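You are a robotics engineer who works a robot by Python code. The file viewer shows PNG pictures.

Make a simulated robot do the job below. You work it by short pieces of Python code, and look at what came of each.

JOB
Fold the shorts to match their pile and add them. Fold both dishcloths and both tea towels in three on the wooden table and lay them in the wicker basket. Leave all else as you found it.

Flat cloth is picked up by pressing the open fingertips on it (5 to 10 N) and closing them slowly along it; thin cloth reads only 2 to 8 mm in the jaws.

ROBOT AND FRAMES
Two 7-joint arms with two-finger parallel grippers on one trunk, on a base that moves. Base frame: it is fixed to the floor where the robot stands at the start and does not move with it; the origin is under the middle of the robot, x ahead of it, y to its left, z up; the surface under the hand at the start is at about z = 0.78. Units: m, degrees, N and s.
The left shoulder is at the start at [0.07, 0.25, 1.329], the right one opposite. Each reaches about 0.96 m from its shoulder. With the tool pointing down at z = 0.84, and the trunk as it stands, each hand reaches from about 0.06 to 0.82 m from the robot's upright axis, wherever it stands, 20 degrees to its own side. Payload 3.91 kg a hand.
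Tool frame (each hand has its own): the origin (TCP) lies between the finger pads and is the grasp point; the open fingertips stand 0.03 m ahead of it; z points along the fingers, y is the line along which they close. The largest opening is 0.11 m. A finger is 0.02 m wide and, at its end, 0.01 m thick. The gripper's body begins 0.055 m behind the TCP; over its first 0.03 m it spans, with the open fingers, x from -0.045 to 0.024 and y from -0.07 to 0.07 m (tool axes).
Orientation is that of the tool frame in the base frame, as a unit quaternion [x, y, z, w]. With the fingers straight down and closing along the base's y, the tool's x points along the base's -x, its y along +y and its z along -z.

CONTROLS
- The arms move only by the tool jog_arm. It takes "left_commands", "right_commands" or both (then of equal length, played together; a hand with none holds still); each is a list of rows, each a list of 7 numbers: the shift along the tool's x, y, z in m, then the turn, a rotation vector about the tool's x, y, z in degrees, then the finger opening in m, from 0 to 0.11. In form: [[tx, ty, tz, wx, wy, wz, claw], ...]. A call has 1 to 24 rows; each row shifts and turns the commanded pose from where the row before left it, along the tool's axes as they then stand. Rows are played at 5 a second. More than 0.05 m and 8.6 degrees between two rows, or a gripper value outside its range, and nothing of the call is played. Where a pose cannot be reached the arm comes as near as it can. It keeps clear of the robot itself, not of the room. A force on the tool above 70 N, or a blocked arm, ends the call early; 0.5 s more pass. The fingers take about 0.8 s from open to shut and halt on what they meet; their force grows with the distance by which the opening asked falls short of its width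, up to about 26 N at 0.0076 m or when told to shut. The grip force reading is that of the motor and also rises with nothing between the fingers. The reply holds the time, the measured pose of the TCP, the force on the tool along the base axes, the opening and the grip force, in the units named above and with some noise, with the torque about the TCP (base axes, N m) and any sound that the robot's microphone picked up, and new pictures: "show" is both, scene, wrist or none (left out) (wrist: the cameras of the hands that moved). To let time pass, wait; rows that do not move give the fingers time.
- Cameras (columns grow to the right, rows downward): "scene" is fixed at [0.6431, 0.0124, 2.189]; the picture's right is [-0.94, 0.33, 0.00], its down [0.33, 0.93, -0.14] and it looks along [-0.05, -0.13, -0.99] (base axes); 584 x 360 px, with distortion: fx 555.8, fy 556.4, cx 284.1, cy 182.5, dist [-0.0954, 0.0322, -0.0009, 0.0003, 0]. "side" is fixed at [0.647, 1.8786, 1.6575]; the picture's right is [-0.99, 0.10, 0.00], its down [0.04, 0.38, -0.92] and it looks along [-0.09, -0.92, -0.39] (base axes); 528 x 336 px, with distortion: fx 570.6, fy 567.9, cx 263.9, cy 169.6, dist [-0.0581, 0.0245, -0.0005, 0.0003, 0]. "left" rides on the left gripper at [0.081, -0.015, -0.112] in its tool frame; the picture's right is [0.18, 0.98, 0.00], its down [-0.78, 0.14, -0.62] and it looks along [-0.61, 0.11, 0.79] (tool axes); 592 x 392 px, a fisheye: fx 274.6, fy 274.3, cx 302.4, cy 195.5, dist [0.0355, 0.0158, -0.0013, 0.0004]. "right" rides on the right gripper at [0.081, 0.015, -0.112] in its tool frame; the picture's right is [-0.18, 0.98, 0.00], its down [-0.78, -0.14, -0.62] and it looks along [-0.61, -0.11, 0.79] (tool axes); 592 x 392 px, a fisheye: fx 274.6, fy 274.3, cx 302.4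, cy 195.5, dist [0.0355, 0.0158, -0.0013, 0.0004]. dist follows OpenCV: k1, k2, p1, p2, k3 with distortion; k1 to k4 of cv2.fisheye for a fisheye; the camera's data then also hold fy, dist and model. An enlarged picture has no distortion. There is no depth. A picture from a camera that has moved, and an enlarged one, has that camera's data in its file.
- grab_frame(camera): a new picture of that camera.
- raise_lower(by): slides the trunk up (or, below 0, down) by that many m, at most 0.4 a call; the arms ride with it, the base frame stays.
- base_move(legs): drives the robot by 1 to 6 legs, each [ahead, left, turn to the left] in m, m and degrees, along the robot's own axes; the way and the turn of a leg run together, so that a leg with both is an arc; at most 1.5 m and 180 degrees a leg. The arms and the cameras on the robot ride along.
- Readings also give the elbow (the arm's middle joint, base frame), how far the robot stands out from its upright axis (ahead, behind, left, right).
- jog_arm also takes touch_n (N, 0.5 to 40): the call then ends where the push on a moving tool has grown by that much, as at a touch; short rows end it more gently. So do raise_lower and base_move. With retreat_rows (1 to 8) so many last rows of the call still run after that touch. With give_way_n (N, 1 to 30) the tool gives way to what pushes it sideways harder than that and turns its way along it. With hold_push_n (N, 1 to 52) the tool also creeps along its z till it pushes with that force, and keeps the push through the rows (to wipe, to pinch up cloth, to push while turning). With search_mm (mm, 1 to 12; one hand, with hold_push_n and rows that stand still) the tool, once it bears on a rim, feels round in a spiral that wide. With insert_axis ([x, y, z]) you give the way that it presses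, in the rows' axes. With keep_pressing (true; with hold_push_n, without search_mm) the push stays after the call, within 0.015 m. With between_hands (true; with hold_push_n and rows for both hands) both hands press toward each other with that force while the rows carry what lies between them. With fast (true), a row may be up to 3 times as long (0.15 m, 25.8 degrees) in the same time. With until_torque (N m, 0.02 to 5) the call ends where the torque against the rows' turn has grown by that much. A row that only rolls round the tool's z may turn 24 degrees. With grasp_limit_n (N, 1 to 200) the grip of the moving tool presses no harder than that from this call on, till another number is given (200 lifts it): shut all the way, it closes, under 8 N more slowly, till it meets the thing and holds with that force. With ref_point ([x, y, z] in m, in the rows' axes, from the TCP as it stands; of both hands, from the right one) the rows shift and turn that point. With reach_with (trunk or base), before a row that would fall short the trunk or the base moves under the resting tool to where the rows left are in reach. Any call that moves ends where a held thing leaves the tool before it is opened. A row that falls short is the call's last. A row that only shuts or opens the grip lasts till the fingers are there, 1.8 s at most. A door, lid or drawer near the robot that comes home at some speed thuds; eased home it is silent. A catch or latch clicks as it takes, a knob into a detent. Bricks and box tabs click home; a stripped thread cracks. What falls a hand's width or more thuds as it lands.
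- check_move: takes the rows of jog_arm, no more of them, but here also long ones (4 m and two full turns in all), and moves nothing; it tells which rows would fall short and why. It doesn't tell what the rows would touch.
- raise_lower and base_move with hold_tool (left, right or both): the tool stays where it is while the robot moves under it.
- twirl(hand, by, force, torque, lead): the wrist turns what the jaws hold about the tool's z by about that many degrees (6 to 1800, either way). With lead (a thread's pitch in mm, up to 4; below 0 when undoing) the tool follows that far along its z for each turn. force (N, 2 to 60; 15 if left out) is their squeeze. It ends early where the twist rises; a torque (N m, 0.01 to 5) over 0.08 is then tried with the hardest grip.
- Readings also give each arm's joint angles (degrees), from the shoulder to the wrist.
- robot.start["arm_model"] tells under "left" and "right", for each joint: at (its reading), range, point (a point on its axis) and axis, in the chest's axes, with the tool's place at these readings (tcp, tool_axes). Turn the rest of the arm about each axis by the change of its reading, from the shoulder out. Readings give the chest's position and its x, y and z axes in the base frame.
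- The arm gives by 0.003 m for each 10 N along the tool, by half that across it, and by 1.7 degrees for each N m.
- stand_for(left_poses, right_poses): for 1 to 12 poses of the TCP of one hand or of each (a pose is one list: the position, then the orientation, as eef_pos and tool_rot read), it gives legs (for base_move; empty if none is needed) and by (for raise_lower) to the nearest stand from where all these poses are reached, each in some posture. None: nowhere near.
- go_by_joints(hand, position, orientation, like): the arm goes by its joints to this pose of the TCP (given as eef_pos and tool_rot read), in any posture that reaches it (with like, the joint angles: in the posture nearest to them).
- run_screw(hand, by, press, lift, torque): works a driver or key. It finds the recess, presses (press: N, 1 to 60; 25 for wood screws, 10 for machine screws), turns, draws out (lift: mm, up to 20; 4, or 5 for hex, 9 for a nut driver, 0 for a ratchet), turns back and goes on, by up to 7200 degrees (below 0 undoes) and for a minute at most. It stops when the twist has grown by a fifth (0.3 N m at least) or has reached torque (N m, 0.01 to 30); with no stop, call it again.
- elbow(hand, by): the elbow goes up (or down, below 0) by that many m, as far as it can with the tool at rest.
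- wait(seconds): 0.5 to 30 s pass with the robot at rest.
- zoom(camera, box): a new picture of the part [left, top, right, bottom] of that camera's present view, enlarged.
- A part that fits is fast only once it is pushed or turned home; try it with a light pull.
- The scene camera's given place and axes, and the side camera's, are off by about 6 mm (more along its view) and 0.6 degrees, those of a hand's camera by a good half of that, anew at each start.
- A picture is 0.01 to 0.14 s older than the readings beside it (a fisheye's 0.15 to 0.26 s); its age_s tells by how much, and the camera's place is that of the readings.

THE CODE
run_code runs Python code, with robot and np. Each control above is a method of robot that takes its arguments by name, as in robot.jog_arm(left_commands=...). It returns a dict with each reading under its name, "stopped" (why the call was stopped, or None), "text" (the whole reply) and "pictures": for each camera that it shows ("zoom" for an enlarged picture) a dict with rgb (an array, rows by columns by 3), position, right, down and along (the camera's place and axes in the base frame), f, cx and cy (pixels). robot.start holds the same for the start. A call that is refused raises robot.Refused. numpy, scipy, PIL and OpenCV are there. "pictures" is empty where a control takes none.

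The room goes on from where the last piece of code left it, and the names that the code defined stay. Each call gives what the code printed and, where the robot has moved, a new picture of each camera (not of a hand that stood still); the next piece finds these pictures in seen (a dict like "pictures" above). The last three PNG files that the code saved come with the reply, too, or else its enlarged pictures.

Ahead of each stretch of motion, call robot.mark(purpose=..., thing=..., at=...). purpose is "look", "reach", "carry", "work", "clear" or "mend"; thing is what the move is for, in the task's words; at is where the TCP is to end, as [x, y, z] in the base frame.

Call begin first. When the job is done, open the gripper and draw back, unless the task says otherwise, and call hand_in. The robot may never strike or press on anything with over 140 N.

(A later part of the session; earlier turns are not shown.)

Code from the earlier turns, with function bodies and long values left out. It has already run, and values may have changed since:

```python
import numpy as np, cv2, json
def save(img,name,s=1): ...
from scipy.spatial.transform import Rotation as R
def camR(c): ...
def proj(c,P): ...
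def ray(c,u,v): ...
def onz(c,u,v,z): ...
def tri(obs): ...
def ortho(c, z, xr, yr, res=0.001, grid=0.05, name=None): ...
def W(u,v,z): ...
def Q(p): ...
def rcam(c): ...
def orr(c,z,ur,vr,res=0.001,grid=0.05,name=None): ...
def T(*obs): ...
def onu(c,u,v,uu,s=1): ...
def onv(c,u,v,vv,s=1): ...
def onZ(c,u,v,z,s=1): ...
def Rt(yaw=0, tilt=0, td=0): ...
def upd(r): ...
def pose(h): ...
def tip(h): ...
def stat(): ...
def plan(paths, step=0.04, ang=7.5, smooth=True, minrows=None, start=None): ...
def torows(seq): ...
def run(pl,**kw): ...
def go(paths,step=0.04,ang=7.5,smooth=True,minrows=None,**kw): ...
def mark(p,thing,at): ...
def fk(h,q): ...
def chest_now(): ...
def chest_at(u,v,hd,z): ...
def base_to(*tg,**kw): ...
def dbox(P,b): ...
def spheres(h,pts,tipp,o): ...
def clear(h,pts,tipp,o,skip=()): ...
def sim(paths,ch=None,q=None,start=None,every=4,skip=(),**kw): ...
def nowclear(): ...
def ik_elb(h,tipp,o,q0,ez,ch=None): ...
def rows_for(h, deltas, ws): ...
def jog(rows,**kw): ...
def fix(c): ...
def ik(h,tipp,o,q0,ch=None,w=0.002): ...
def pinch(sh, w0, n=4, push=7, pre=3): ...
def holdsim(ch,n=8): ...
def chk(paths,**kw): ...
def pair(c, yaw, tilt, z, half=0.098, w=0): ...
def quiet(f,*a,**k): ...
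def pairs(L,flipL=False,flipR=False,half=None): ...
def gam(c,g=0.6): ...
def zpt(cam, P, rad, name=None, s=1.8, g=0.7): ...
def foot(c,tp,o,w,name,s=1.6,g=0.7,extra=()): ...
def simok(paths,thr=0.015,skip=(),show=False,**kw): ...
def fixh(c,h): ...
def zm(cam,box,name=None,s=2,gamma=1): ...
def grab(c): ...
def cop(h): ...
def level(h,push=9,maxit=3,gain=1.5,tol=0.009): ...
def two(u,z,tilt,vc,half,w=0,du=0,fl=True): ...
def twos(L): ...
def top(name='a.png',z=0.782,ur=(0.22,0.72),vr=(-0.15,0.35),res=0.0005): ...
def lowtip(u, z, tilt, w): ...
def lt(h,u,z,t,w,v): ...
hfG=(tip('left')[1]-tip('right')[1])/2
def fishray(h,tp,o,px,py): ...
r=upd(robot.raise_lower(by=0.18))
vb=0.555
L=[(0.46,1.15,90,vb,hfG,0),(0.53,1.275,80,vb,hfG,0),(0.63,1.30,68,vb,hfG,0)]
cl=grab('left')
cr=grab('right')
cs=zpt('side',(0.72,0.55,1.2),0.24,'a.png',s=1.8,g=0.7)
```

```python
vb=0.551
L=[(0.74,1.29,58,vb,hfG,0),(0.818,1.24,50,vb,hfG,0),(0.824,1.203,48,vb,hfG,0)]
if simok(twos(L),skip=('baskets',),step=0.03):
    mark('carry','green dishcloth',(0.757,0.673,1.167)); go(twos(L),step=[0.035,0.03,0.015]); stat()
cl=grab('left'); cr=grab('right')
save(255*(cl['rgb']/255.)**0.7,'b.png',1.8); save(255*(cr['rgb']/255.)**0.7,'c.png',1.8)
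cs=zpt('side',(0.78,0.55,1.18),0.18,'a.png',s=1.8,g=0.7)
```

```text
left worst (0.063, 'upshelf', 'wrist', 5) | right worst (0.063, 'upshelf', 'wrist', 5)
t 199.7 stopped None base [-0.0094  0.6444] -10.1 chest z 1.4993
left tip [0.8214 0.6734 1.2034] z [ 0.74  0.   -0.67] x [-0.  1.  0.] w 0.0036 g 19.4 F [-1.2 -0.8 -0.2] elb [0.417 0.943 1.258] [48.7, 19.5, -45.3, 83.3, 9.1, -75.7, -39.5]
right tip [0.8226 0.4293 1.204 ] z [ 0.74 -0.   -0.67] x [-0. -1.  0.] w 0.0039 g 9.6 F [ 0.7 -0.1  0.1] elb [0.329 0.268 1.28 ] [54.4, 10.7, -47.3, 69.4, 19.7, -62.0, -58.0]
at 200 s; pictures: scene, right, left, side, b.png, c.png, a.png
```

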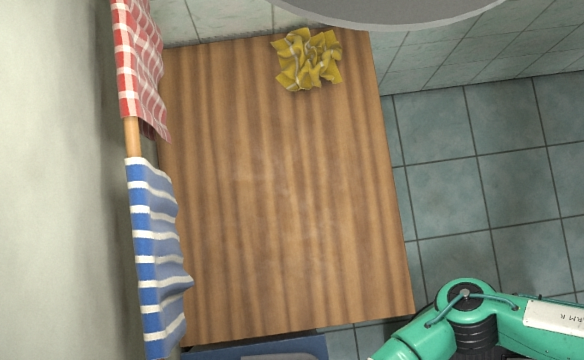

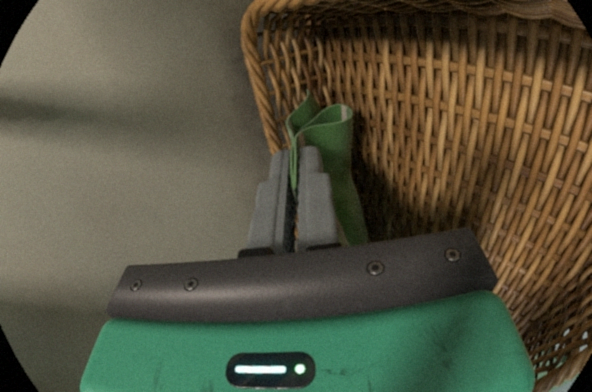

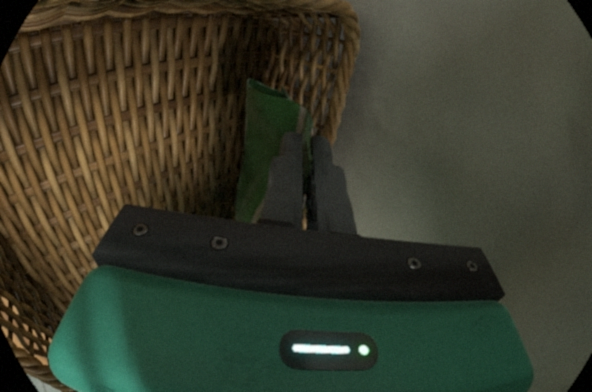

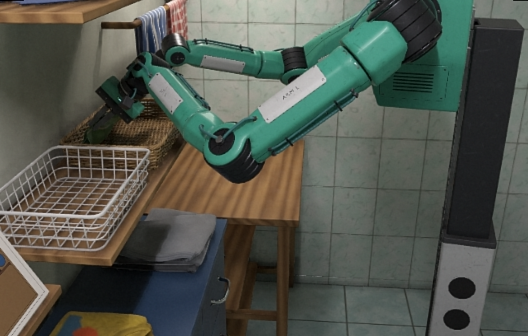

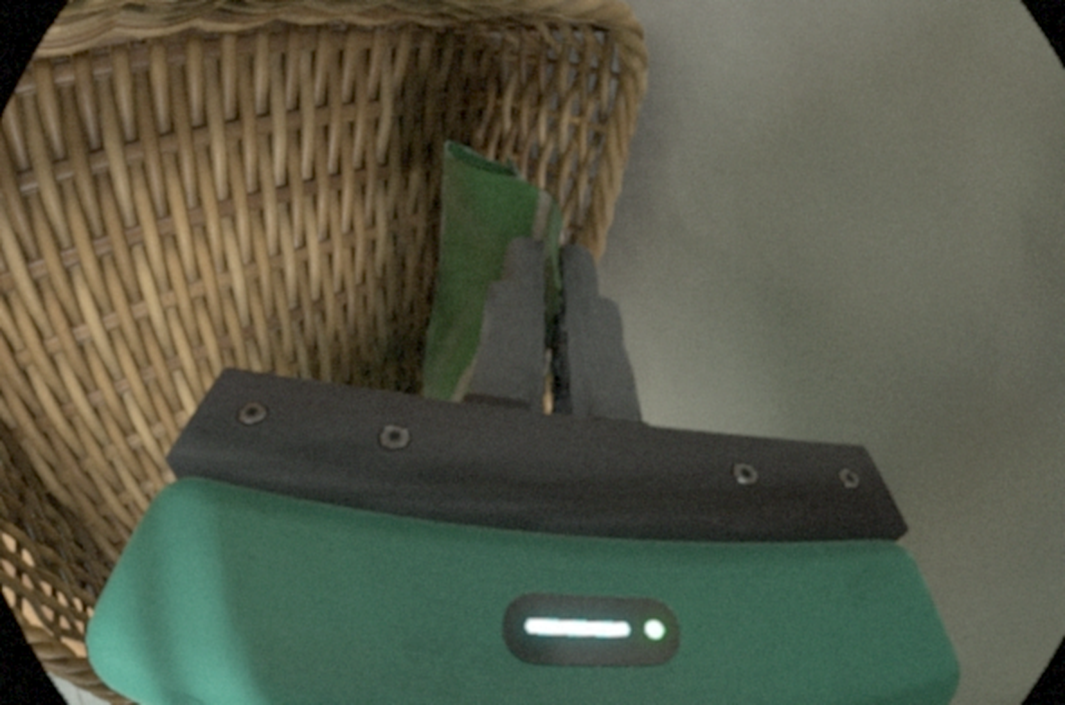

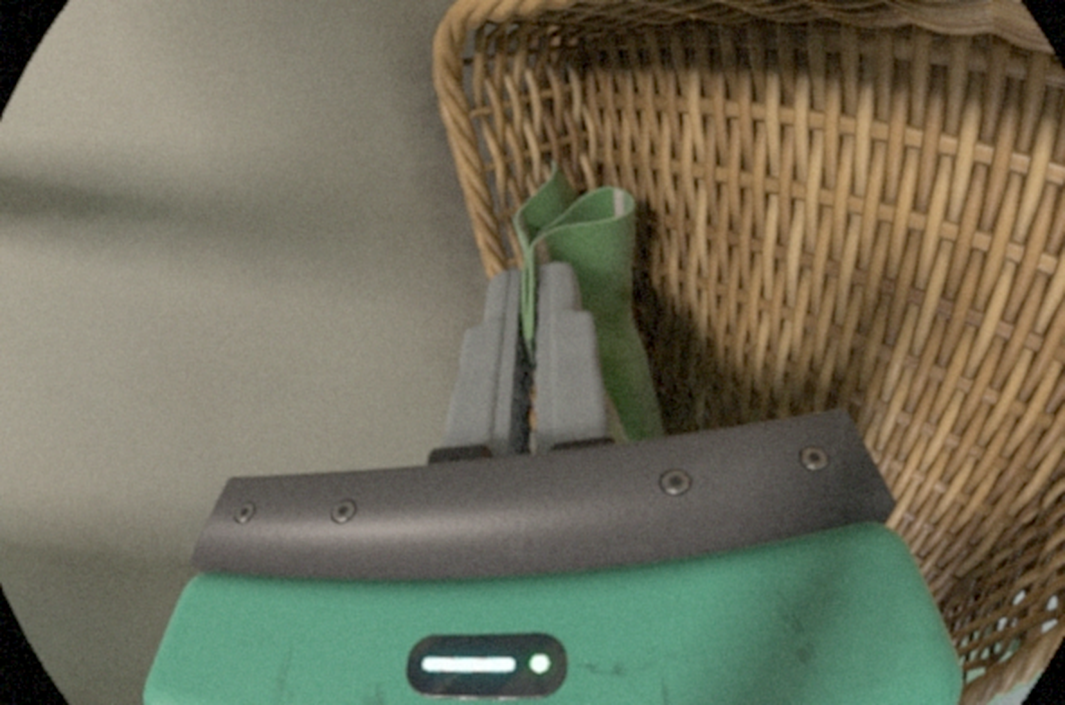

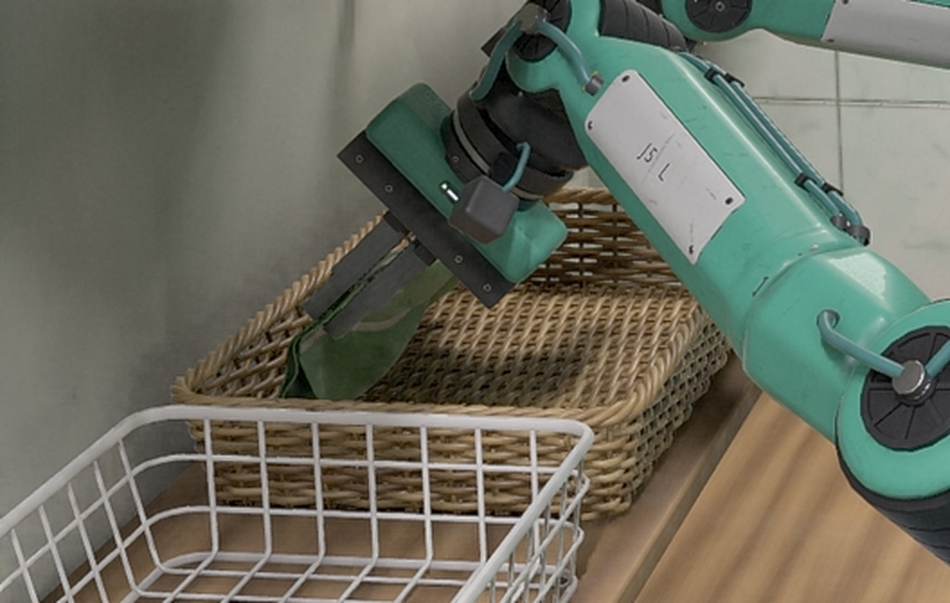

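```python
L=[(0.812,1.186,45,vb,hfG,0),(0.795,1.166,40,vb,hfG,0),(0.781,1.151,35,vb,hfG,0),(0.773,1.143,32,vb,hfG,0)]
if simok(twos(L),skip=('baskets',),step=0.012):
    go(twos(L),step=0.012); stat()
cl=grab('left'); cr=grab('right')
save(255*(cl['rgb']/255.)**0.6,'b.png',1.8); save(255*(cr['rgb']/255.)**0.6,'c.png',1.8)
cs=zpt('side',(0.78,0.55,1.18),0.18,'a.png',s=1.8,g=0.7)
```

```text
left worst (0.057, 'shelf', 'body', 8) | right worst (0.057, 'shelf', 'body', 8)
t 201.7 stopped None base [-0.0095  0.6444] -10.1 chest z 1.4993
left tip [0.7733 0.672  1.1438] z [ 0.53 -0.   -0.85] x [-0.    1.   -0.01] w 0.0036 g 19.6 F [-1.  -0.5  0.4] elb [0.407 0.939 1.244] [46.2, 18.5, -43.8, 82.4, 19.2, -84.2, -42.2]
right tip [0.7726 0.4286 1.1424] z [ 0.53  0.   -0.85] x [-0. -1. -0.] w 0.0039 g 10.3 F [0.8 0.1 0.5] elb [0.321 0.268 1.27 ] [52.7, 11.0, -47.8, 69.0, 27.5, -73.3, -60.8]
at 202 s; pictures: scene, right, left, side, b.png, c.png, a.png
```

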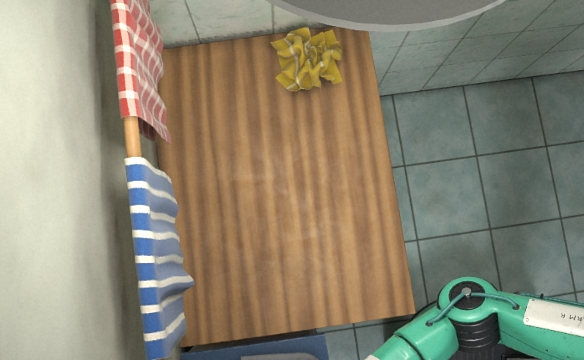

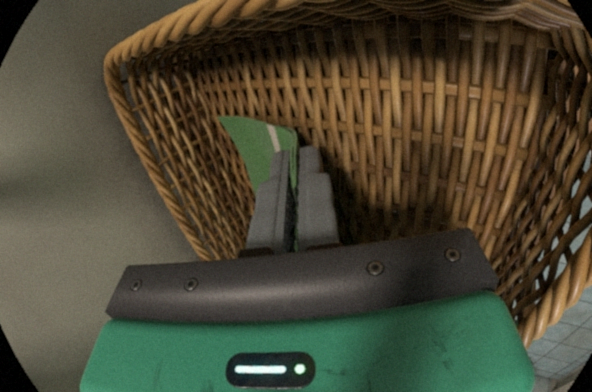

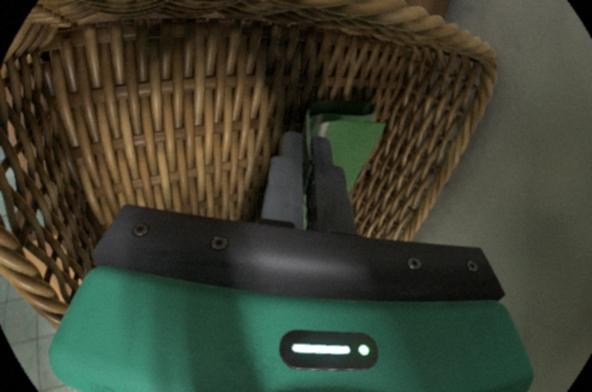

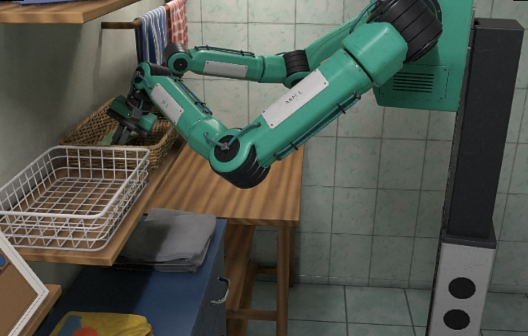

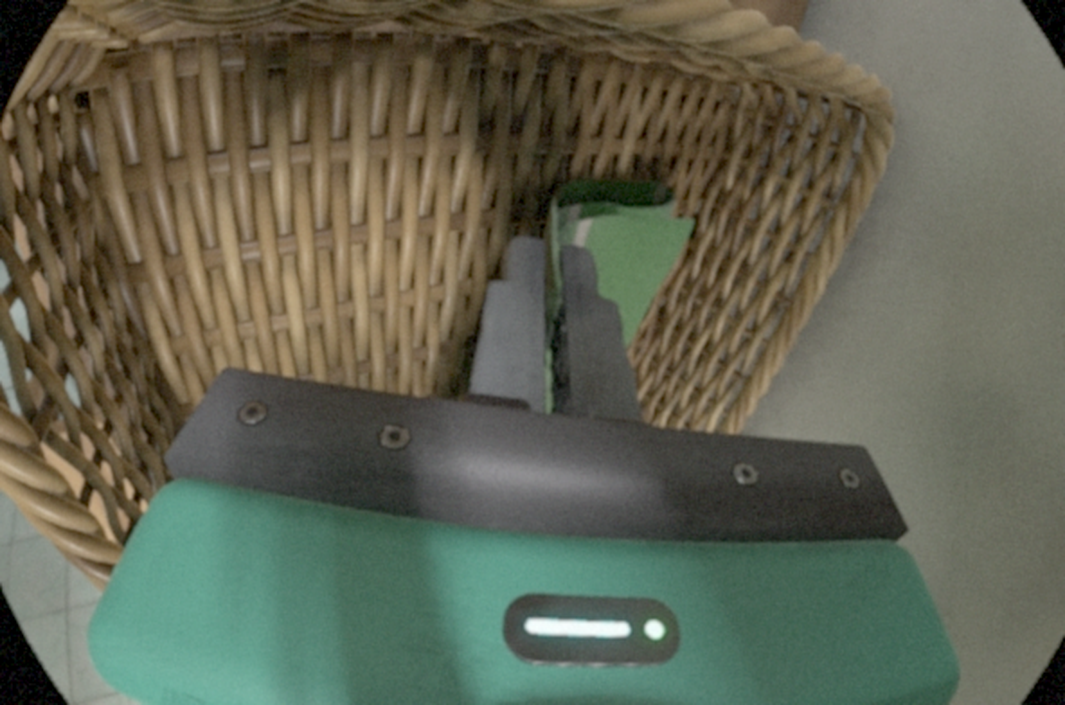

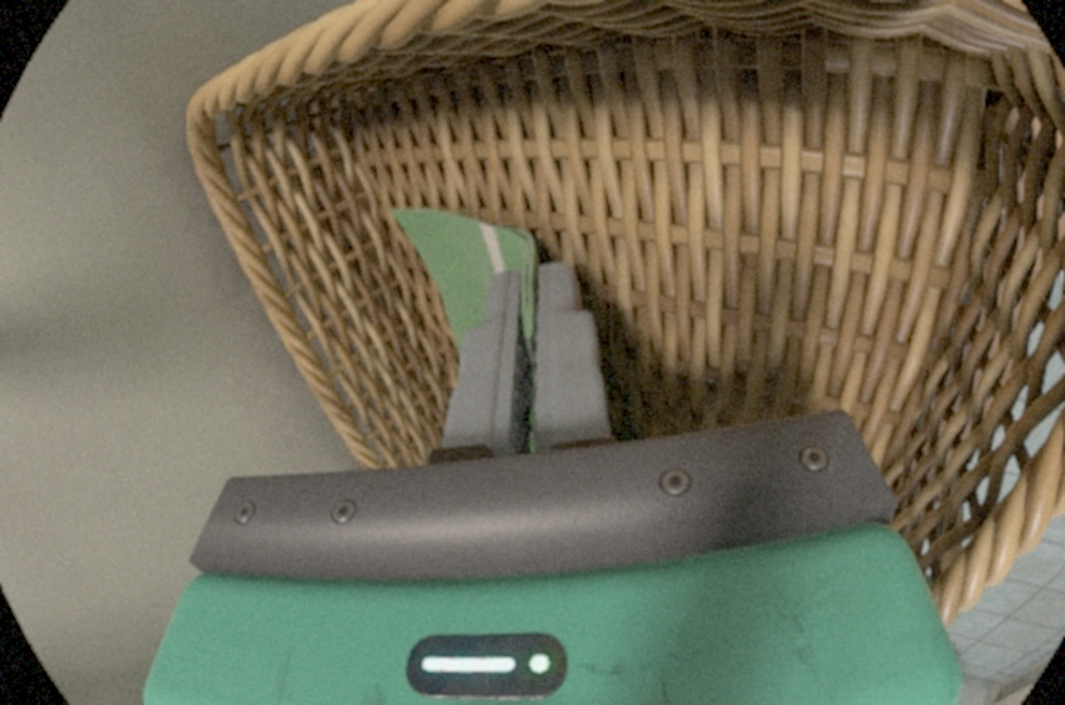

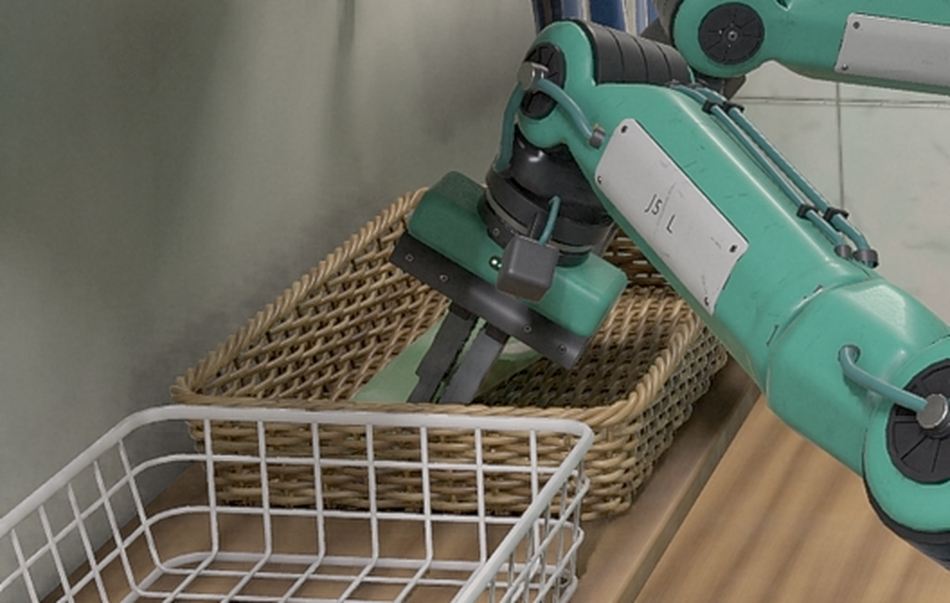

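```python
L=[(0.772,1.146,31,vb,hfG,0.02),(0.760,1.155,27,vb,hfG,0.028),(0.745,1.185,28,vb,hfG,0.028),(0.725,1.235,40,vb,hfG,0.028)]
if simok(twos(L),skip=('baskets',),step=0.015):
    mark('clear','green dishcloth',(0.706,0.673,1.258)); go(twos(L),step=[0.01,0.008,0.015,0.025],minrows=[3,2,2,2]); stat()
cl=grab('left'); cr=grab('right')
save(255*(cl['rgb']/255.)**0.6,'b.png',1.8); save(255*(cr['rgb']/255.)**0.6,'c.png',1.8)
cs=zpt('side',(0.78,0.55,1.18),0.18,'a.png',s=1.8,g=0.7)
```

```text
left worst (0.057, 'shelf', 'body', 0) | right worst (0.056, 'shelf', 'body', 0)
t 204.4 stopped None base [-0.0095  0.6444] -10.1 chest z 1.4992
left tip [0.7251 0.6729 1.2351] z [ 0.64 -0.   -0.77] x [ 0.  1. -0.] w 0.0279 g 0.1 F [-0.9 -0.4 -0.3] elb [0.407 0.963 1.252] [46.5, 22.1, -43.9, 100.3, 16.1, -94.3, -38.0]
right tip [0.7255 0.429  1.2355] z [ 0.64  0.   -0.77] x [ 0. -1. -0.] w 0.0284 g 0.1 F [0.6 0.3 0.1] elb [0.301 0.227 1.269] [51.2, 17.3, -46.1, 90.0, 25.3, -81.4, -55.0]
at 204 s; pictures: scene, right, left, side, b.png, c.png, a.png
```

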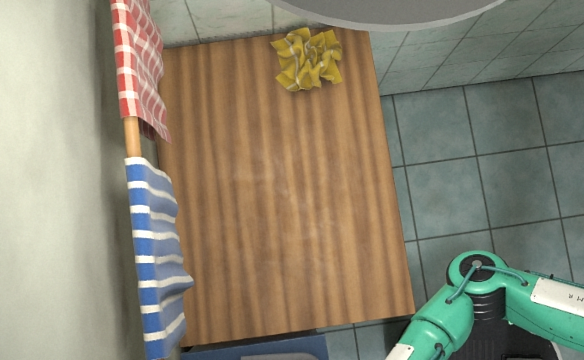

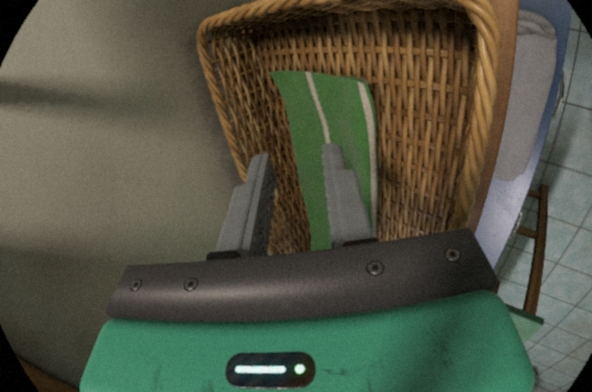

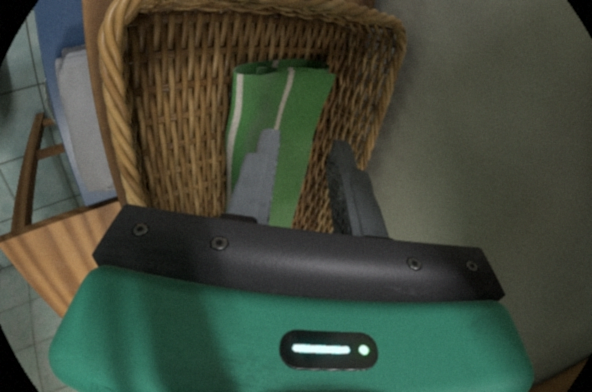

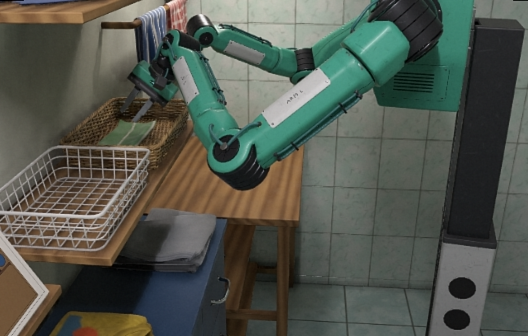

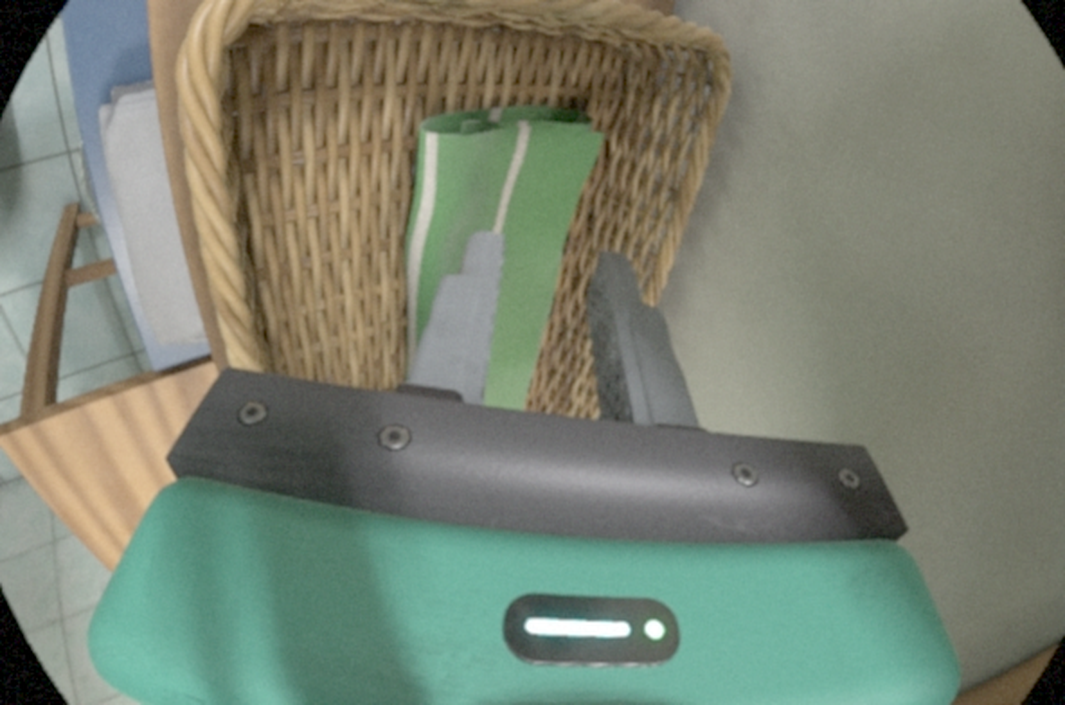

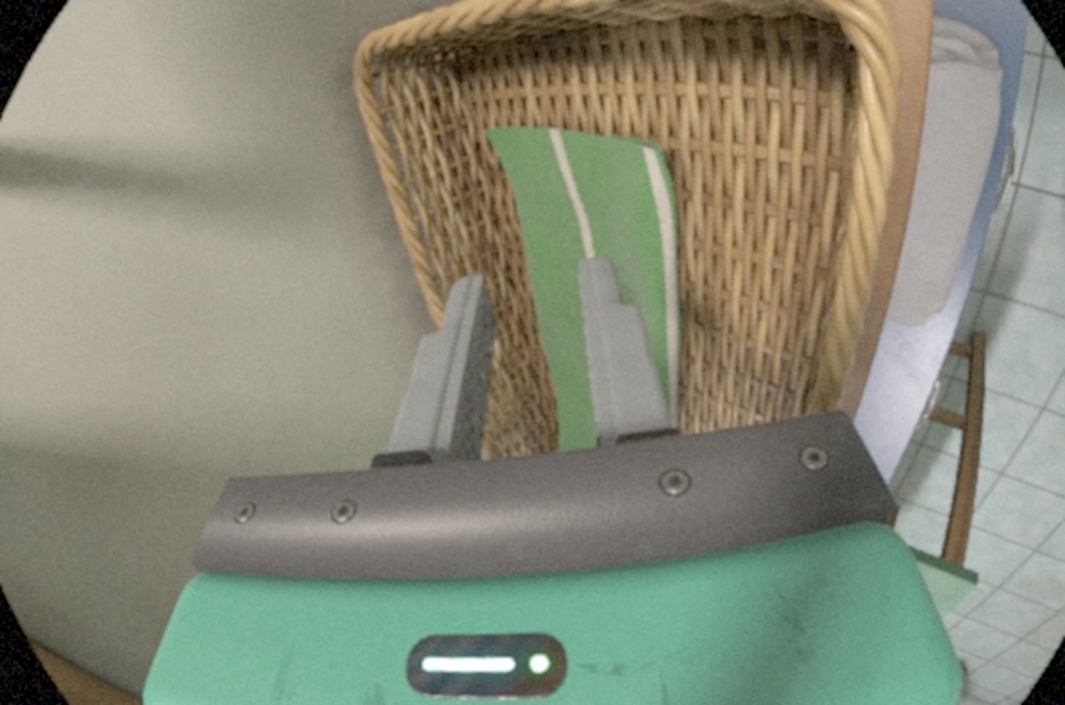

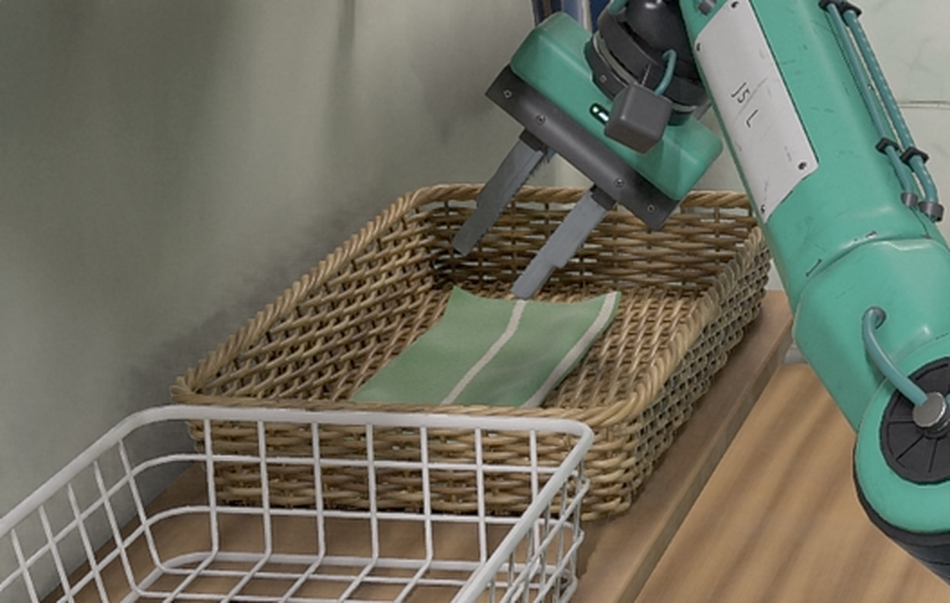

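```python
a=orr(cl,1.135,(0.6,0.9),(0.5,0.78),res=0.0005); b=orr(cr,1.135,(0.6,0.9),(0.32,0.6),res=0.0005)
print(type(a),getattr(a,'shape',None))
save(255*(np.hstack([np.array(a),np.array(b)])/255.)**0.7,'a.png')
zs=top('b.png',z=0.79,ur=(0.33,0.65),vr=(-0.52,-0.24),res=0.0003)
cs=zpt('side',(0.48,-0.38,0.80),0.14,'c.png',s=1.8,g=0.7)
```

```text
<class 'numpy.ndarray'> (601, 560, 3)
at 204 s; pictures: a.png, b.png, c.png
```

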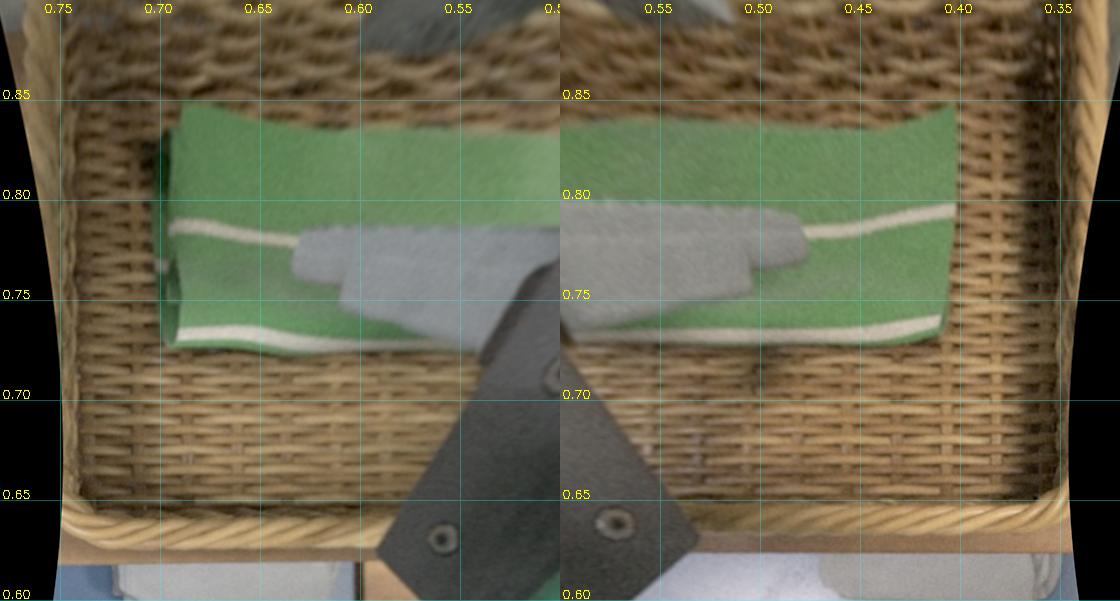

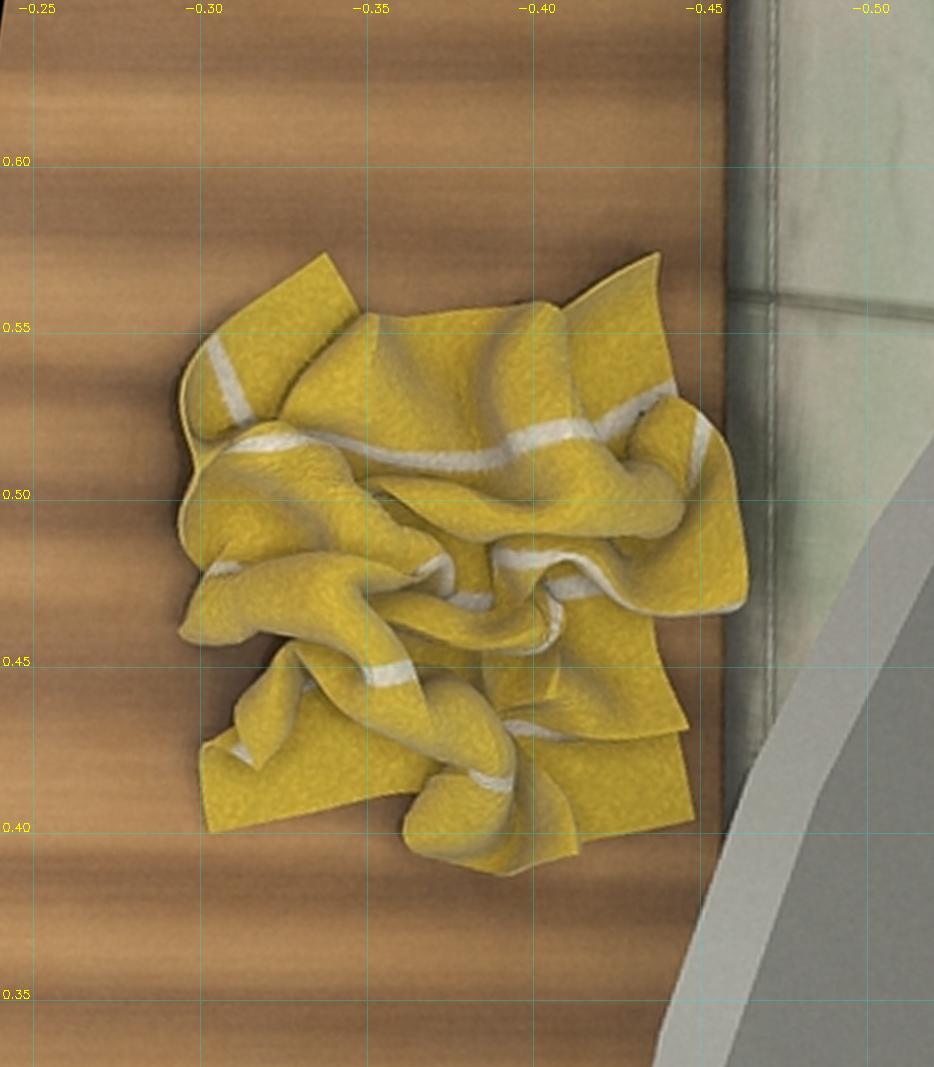

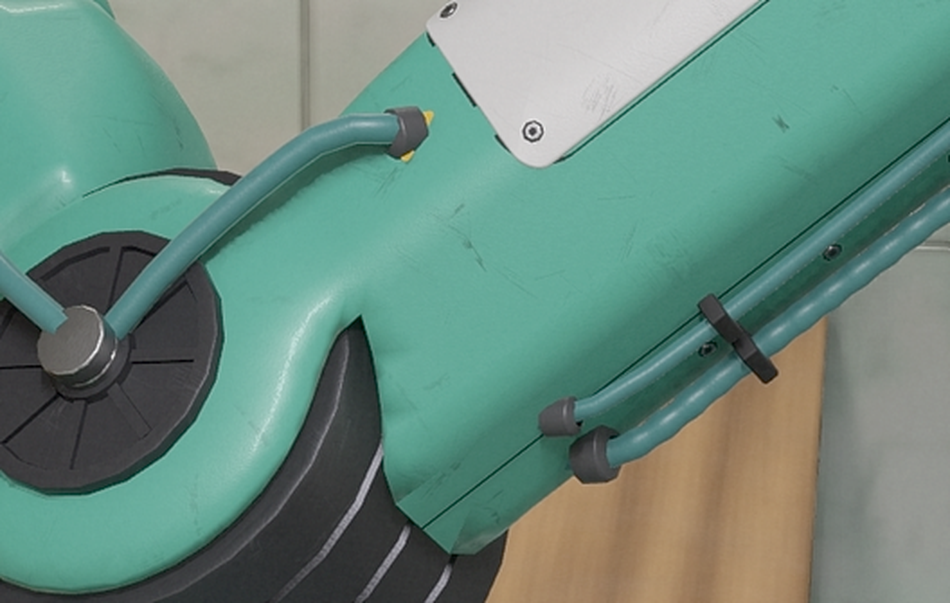

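```python
def rel(p,o,B0,B1,dz=0):
    # a pose given with the base at B0 -> the same body-relative pose with the base at B1
    r=R.from_euler('z',B1[2]-B0[2],degrees=True); q=r.apply([p[0]-B0[0],p[1]-B0[1],0]); return (q[0]+B1[0],q[1]+B1[1],p[2]+dz), r*o
Bn=(-0.0095,0.6444,-10.1)
P={'left':[((0.60,0.66,1.27),Rt(-90,48),0.03),((0.46,0.60,1.20),Rt(-80,30),0.03),((0.44,0.55,1.12),Rt(-65,10),0.03)],
   'right':[((0.60,0.42,1.27),Rt(90,48),0.03),((0.42,0.38,1.19),Rt(90,35),0.03),((0.30,0.35,1.07),Rt(90,20),0.03)]}
q=sim(P,every=4)
for B1,cz in [((0.0,0.15,-35),1.25),((0.0,0.10,-40),1.22)]:
    ch=chest_at(*B1,cz); st={h:(*rel(P[h][-1][0],P[h][-1][1],Bn,B1,cz-1.499),0.03) for h in P}
    print(B1,{h:np.round(st[h][0],2) for h in st})
    for tgt,yaw in [((0.41,-0.315),-80),((0.555,-0.335),-143)]:
        sim({'left':[((*tgt,0.86),Rt(yaw),0.03),((*tgt,0.78),Rt(yaw),0.03)]},ch=ch,q=q,start=st,every=30,skip=('table',))
    sim({'right':[(st['right'][0],st['right'][1],0.03)]},ch=ch,q=q,start=st,every=30)
```

```text
l 0 [0.73 0.67 1.24] e0.000 elb [0.41 0.96 1.25] [ 47  22 -44  99  16 -94 -38] (0.062, 'baskets', 'body')
l 4 [0.6  0.66 1.27] e0.000 elb [0.38 0.97 1.23] [  41   23  -50  123    5 -107  -29] (0.127, 'upshelf', 'body')
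l 8 [0.49 0.62 1.23] e0.000 elb [0.44 0.96 1.29] [  56   24  -74  128   27 -115    8] (0.14, 'baskets', 'elbow')
l 12 [0.45 0.58 1.17] e0.000 elb [0.43 0.93 1.27] [  54   18  -76  121   37 -112   22] (0.137, 'baskets', 'elbow')
l 15 [0.44 0.55 1.12] e0.000 elb [0.42 0.91 1.26] [  51   16  -76  111   45 -105   29] (0.118, 'baskets', 'body')
left worst (0.062, 'baskets', 'body', 0)
r 0 [0.73 0.43 1.24] e0.000 elb [0.3  0.23 1.27] [ 51  17 -46  89  26 -81 -55] (0.062, 'baskets', 'body')
r 4 [0.6  0.42 1.27] e0.000 elb [0.23 0.17 1.24] [ 41  28 -45 119  19 -88 -47] (0.127, 'upshelf', 'body')
r 8 [0.48 0.39 1.23] e0.000 elb [0.15 0.13 1.23] [ 30  38 -43 134  24 -95 -42] (0.201, 'baskets', 'body')
r 12 [0.37 0.37 1.15] e0.000 elb [0.05 0.08 1.24] [ 15  49 -43 142  25 -91 -38] (0.241, 'baskets', 'body')
r 15 [0.3  0.35 1.07] e0.000 elb [-0.01  0.06  1.26] [  4  56 -45 139  23 -82 -37] (0.284, 'baskets', 'body')
right worst (0.062, 'baskets', 'body', 0)
(0.0, 0.15, -35) {'left': array([ 0.37, -0.12,  0.87]), 'right': array([ 0.16, -0.25,  0.82])}
l 0 [ 0.37 -0.12  0.87] e0.000 elb [0.51 0.21 1.01] [  52   16  -77  111   46 -104   29] (0.114, 'shelf', 'elbow')
l 7 [ 0.41 -0.32  0.78] e0.000 elb [0.43 0.05 1.04] [ 57 -10 -75  53  52 -86  15] (0.093, 'swall', 'body')
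left worst (0.093, 'swall', 'body', 5)
l 0 [ 0.37 -0.12  0.87] e0.000 elb [0.51 0.21 1.01] [  52   16  -77  111   46 -104   29] (0.114, 'shelf', 'elbow')
l 10 [ 0.56 -0.34  0.78] e0.006 elb [ 0.38 -0.02  1.12] [ 68 -22 -76   6  66 -72 -78] (0.048, 'swall', 'body')
left worst (0.048, 'swall', 'body', 8)
r 0 [ 0.16 -0.25  0.82] e0.000 elb [-0.24 -0.38  1.02] [  4  56 -45 140  23 -82 -37] (0.021, 'swall', 'elbow')
r 1 [ 0.16 -0.25  0.82] e0.000 elb [-0.24 -0.38  1.02] [  4  56 -45 140  23 -82 -37] (0.021, 'swall', 'elbow')
right worst (0.021, 'swall', 'elbow', 0)
(0.0, 0.1, -40) {'left': array([ 0.34, -0.21,  0.84]), 'right': array([ 0.12, -0.31,  0.79])}
l 0 [ 0.34 -0.21  0.84] e0.000 elb [0.51 0.11 0.98] [  52   16  -77  111   46 -104   29] (0.193, 'shelf', 'upper')
l 6 [ 0.41 -0.32  0.78] e0.000 elb [0.49 0.05 1.  ] [ 55   6 -74  76  54 -92  25] (0.093, 'swall', 'body')
left worst (0.093, 'swall', 'body', 4)
l 0 [ 0.34 -0.21  0.84] e0.000 elb [0.51 0.11 0.98] [  52   16  -77  111   46 -104   29] (0.193, 'shelf', 'upper')
l 9 [ 0.56 -0.34  0.78] e0.000 elb [0.51 0.03 1.05] [ 65   6 -77  54  64 -83 -57] (0.048, 'swall', 'body')
left worst (0.048, 'swall', 'body', 7)
r 0 [ 0.12 -0.31  0.79] e0.000 elb [-0.29 -0.41  0.99] [  4  56 -45 140  23 -82 -37] (-0.006, 'swall', 'elbow')
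r 1 [ 0.12 -0.31  0.79] e0.000 elb [-0.29 -0.41  0.99] [  4  56 -45 140  23 -82 -37] (-0.006, 'swall', 'elbow')
right worst (-0.006, 'swall', 'elbow', 0)
at 204 s; pictures: none, as the robot has not moved
```

```python
P={'left':[((0.60,0.66,1.27),Rt(-90,48),0.03),((0.47,0.60,1.19),Rt(-80,35),0.03),((0.45,0.53,1.07),Rt(-62,8),0.03)],
   'right':[((0.60,0.42,1.27),Rt(90,48),0.03),((0.44,0.42,1.16),Rt(90,45),0.03),((0.32,0.43,1.02),Rt(90,35),0.03)]}
q=sim(P,every=4)
B1=(0.0,0.15,-35); cz=1.30
ch=chest_at(*B1,cz); st={h:(*rel(P[h][-1][0],P[h][-1][1],Bn,B1,cz-1.499),0.03) for h in P}
print(B1,{h:np.round(st[h][0],2) for h in st})
ql=sim({'left':[((0.41,-0.315,0.85),Rt(-80),0.03),((0.41,-0.315,0.78),Rt(-80),0.03)]},ch=ch,q=q,start=st,every=30,skip=('table',))
qr=sim({'right':[(st['right'][0],st['right'][1],0.03)]},ch=ch,q=q,start=st,every=30)
for B2 in [(-0.118,0.2,-10),(-0.1,0.25,-18)]:
    ch2=chest_at(*B2,cz); s2={'left':(*rel((0.41,-0.315,0.79),Rt(-80),B1,B2),0),'right':(*rel(st['right'][0],st['right'][1],B1,B2),0.03)}
    print(B2,{h:np.round(s2[h][0],2) for h in s2})
    sim({'left':[((0.44,0.02,0.79),Rt(-90),0),((0.44,0.02,0.79),Rt(-90),0)],'right':[((0.38,-0.24,0.85),Rt(90),0.03),((0.38,-0.24,0.78),Rt(90),0.03)]},ch=ch2,q={**ql,**qr},start=s2,every=4,skip=('table',))
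```

```text
l 0 [0.73 0.67 1.24] e0.000 elb [0.41 0.96 1.25] [ 47  22 -44  99  16 -94 -38] (0.062, 'baskets', 'body')
l 4 [0.6  0.66 1.27] e0.000 elb [0.38 0.97 1.23] [  41   23  -50  123    5 -107  -29] (0.127, 'upshelf', 'body')
l 8 [0.48 0.61 1.21] e0.000 elb [0.42 0.96 1.27] [  51   22  -74  128   20 -115    7] (0.144, 'baskets', 'elbow')
l 12 [0.45 0.56 1.12] e0.000 elb [0.4  0.91 1.23] [  45   15  -72  113   30 -110   19] (0.124, 'baskets', 'body')
l 14 [0.45 0.53 1.07] e0.000 elb [0.38 0.89 1.21] [  42   12  -70  102   37 -104   23] (0.101, 'baskets', 'body')
left worst (0.062, 'baskets', 'body', 0)
r 0 [0.73 0.43 1.24] e0.000 elb [0.3  0.23 1.27] [ 51  17 -46  89  26 -81 -55] (0.062, 'baskets', 'body')
r 4 [0.6  0.42 1.27] e0.000 elb [0.23 0.17 1.24] [ 41  28 -45 119  19 -88 -47] (0.127, 'upshelf', 'body')
r 8 [0.47 0.42 1.19] e0.000 elb [0.12 0.14 1.2 ] [ 24  37 -49 134   9 -87 -39] (0.192, 'baskets', 'body')
r 12 [0.36 0.42 1.08] e0.000 elb [0.02 0.12 1.2 ] [  8  43 -56 136  -3 -79 -32] (0.257, 'baskets', 'body')
r 14 [0.32 0.43 1.02] e0.000 elb [-0.01  0.12  1.2 ] [  2  44 -59 132  -8 -75 -29] (0.292, 'baskets', 'body')
right worst (0.062, 'baskets', 'body', 0)
(0.0, 0.15, -35) {'left': array([ 0.37, -0.15,  0.87]), 'right': array([ 0.21, -0.18,  0.82])}
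l 0 [ 0.37 -0.15  0.87] e0.000 elb [0.46 0.21 1.01] [  43   12  -71  103   37 -103   23] (0.146, 'shelf', 'elbow')
l 7 [ 0.41 -0.32  0.78] e0.000 elb [0.39 0.05 1.06] [ 51 -13 -69  46  43 -82   9] (0.093, 'swall', 'body')
left worst (0.093, 'swall', 'body', 5)
r 0 [ 0.21 -0.18  0.82] e0.000 elb [-0.22 -0.32  1.  ] [  1  44 -59 132  -8 -75 -29] (0.075, 'swall', 'elbow')
r 1 [ 0.21 -0.18  0.82] e0.000 elb [-0.22 -0.32  1.  ] [  1  44 -59 132  -8 -75 -29] (0.075, 'swall', 'elbow')
right worst (0.075, 'swall', 'elbow', 0)
(-0.118, 0.2, -10) {'left': array([ 0.45, -0.05,  0.79]), 'right': array([ 0.21, -0.01,  0.82])}
l 0 [ 0.45 -0.05  0.79] e0.000 elb [0.28 0.28 1.07] [ 51 -12 -69  47  43 -84  10] (0.272, 'shelf', 'fore')
l 4 [0.44 0.   0.79] e0.000 elb [0.3  0.34 1.05] [ 50  -3 -72  61  47 -86  -3] (0.244, 'shelf', 'fore')
l 8 [0.44 0.02 0.79] e0.000 elb [0.31 0.36 1.06] [ 51   0 -75  65  49 -85 -19] (0.232, 'shelf', 'fore')
l 10 [0.44 0.02 0.79] e0.000 elb [0.31 0.36 1.06] [ 51   0 -75  65  49 -85 -19] (0.232, 'shelf', 'fore')
left worst (0.232, 'shelf', 'fore', 8)
r 0 [ 0.21 -0.01  0.82] e0.000 elb [-0.12 -0.32  1.  ] [  1  44 -59 132  -8 -75 -29] (0.076, 'swall', 'elbow')
r 4 [ 0.33 -0.18  0.85] e0.000 elb [-0.04 -0.39  1.08] [ 23  54 -47 115  42 -75 -51] (0.011, 'swall', 'elbow')
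r 8 [ 0.38 -0.24  0.85] e0.000 elb [ 0.03 -0.37  1.08] [ 36  48 -48  94  57 -90 -67] (0.027, 'swall', 'elbow')
r 10 [ 0.38 -0.24  0.78] e0.000 elb [ 0.03 -0.36  1.06] [ 33  45 -50  87  53 -82 -69] (0.044, 'swall', 'elbow')
right worst (0.011, 'swall', 'elbow', 4)
(-0.1, 0.25, -18) {'left': array([ 0.43, -0.07,  0.79]), 'right': array([ 0.2 , -0.01,  0.82])}
l 0 [ 0.43 -0.07  0.79] e0.000 elb [0.31 0.27 1.07] [ 51 -12 -69  47  43 -84  10] (0.252, 'shelf', 'elbow')
l 4 [ 0.44 -0.01  0.79] e0.000 elb [0.34 0.35 1.05] [ 50   0 -71  63  47 -86   0] (0.221, 'shelf', 'fore')
l 8 [0.44 0.02 0.79] e0.000 elb [0.35 0.38 1.05] [ 50   4 -73  68  49 -86 -12] (0.207, 'shelf', 'fore')
l 10 [0.44 0.02 0.79] e0.000 elb [0.35 0.38 1.05] [ 50   4 -73  68  49 -86 -12] (0.207, 'shelf', 'fore')
left worst (0.207, 'shelf', 'fore', 8)
r 0 [ 0.2  -0.01  0.82] e0.000 elb [-0.17 -0.27  1.  ] [  1  44 -59 132  -8 -75 -29] (0.131, 'swall', 'elbow')
r 4 [ 0.33 -0.18  0.85] e0.000 elb [-0.07 -0.33  1.06] [ 27  49 -48 111  42 -76 -57] (0.068, 'swall', 'elbow')
r 8 [ 0.38 -0.24  0.85] e0.000 elb [ 0.02 -0.32  1.08] [ 41  42 -50  87  56 -91 -75] (0.081, 'swall', 'elbow')
r 10 [ 0.38 -0.24  0.78] e0.000 elb [ 0.02 -0.3   1.06] [ 38  39 -52  80  53 -83 -78] (0.098, 'swall', 'elbow')
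right worst (0.068, 'swall', 'elbow', 4)
at 204 s; pictures: none, as the robot has not moved
```

```python
if simok(P):
    mark('reach','yellow dishcloth',(0.41,-0.315,0.88)); go(P); stat()
cs=zpt('side',(0.48,-0.38,0.80),0.13,'c.png',s=1.8,g=0.8)
```

```text
left worst (0.062, 'baskets', 'body', 0) | right worst (0.062, 'baskets', 'body', 0)
t 208.3 stopped None base [-0.0095  0.6444] -10.1 chest z 1.4992
left tip [0.4513 0.5307 1.0695] z [ 0.14  0.01 -0.99] x [-0.46  0.88 -0.06] w 0.0309 g 0.2 F [-0.5 -0.3  0.1] elb [0.356 0.882 1.188] [37.1, 9.6, -64.1, 102.7, 30.7, -107.2, 17.3]
right tip [0.3211 0.43   1.0189] z [ 0.58 -0.   -0.82] x [-0. -1.  0.] w 0.0284 g 0.1 F [ 0.8 -0.  -0.1] elb [-0.015  0.124  1.198] [1.1, 43.4, -58.9, 131.9, -8.6, -74.5, -29.5]
at 208 s; pictures: scene, right, left, side, c.png
```

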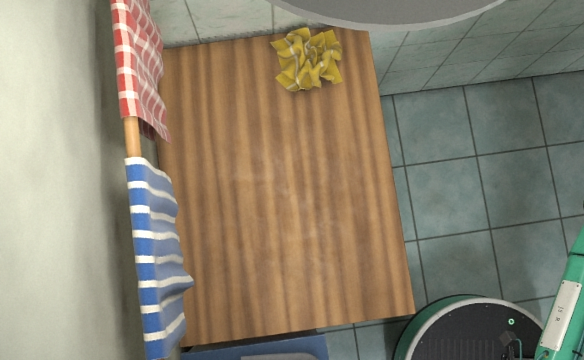

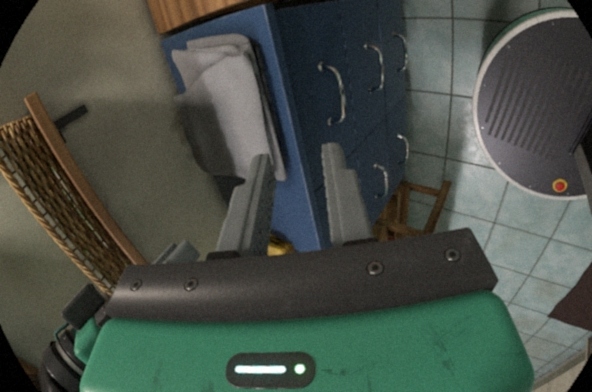

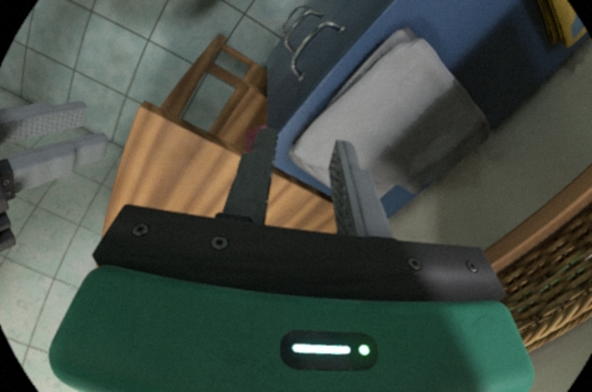

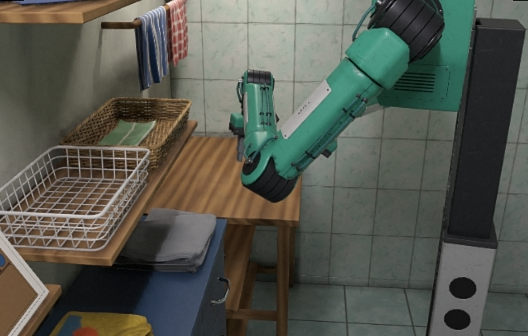

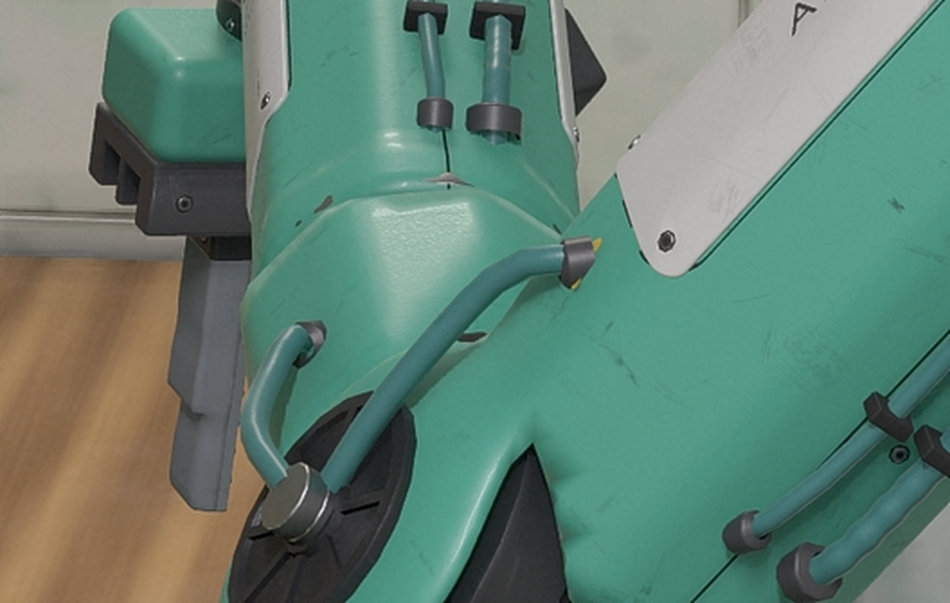

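```python
base_to((-0.03,0.14,-38)); r=upd(robot.raise_lower(by=-0.20)); stat()
P={'left':[((0.405,-0.305,0.85),Rt(-80),0.03)]}
if simok(P): go(P); stat()
cl=grab('left'); foot(cl,(0.41,-0.315,0.78),Rt(-80),0.03,'a.png',s=1.8)
z1=zpt('left',(0.42,-0.32,0.785),0.07,'b.png',s=1.6)
cs=zpt('side',(0.48,-0.38,0.80),0.13,'c.png',s=1.8,g=0.8)
```

```text
[[0.18874565207935523, -0.4736320581434573, -27.900000000000002]] None
t 214.7 stopped None base [-0.0185  0.1485] -37.6 chest z 1.2991
left tip [ 0.3389 -0.1622  0.8707] z [ 0.13 -0.06 -0.99] x [-0.01  1.   -0.06] w 0.0309 g 0.1 F [-0.5  0.   0.2] elb [0.415 0.194 0.988] [37.1, 9.6, -64.1, 102.9, 30.7, -107.3, 17.4]
right tip [ 0.1784 -0.193   0.8193] z [ 0.51 -0.26 -0.82] x [-0.45 -0.89  0.  ] w 0.0284 g 0.1 F [ 0.3 -0.4 -0.2] elb [-0.261 -0.311  0.998] [1.1, 43.5, -58.8, 132.0, -8.5, -74.5, -29.6]
left worst (0.103, 'swall', 'body', 4)
t 216.0 stopped None base [-0.0185  0.1485] -37.6 chest z 1.2992
left tip [ 0.4047 -0.3052  0.8493] z [-0.  0. -1.] x [-0.17  0.98  0.  ] w 0.0309 g 0.1 F [-0.3  0.3  0.4] elb [0.39  0.068 1.047] [48.7, -7.3, -56.6, 61.3, 35.7, -96.3, 9.6]
right tip [ 0.1784 -0.1934  0.8183] z [ 0.51 -0.26 -0.82] x [-0.45 -0.89  0.  ] w 0.0284 g 0.0 F [ 0.2 -0.4 -0.4] elb [-0.26  -0.311  0.997] [1.1, 43.4, -58.9, 132.0, -8.7, -74.6, -29.6]
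at 216 s; pictures: scene, right, left, side, a.png, b.png, c.png
```

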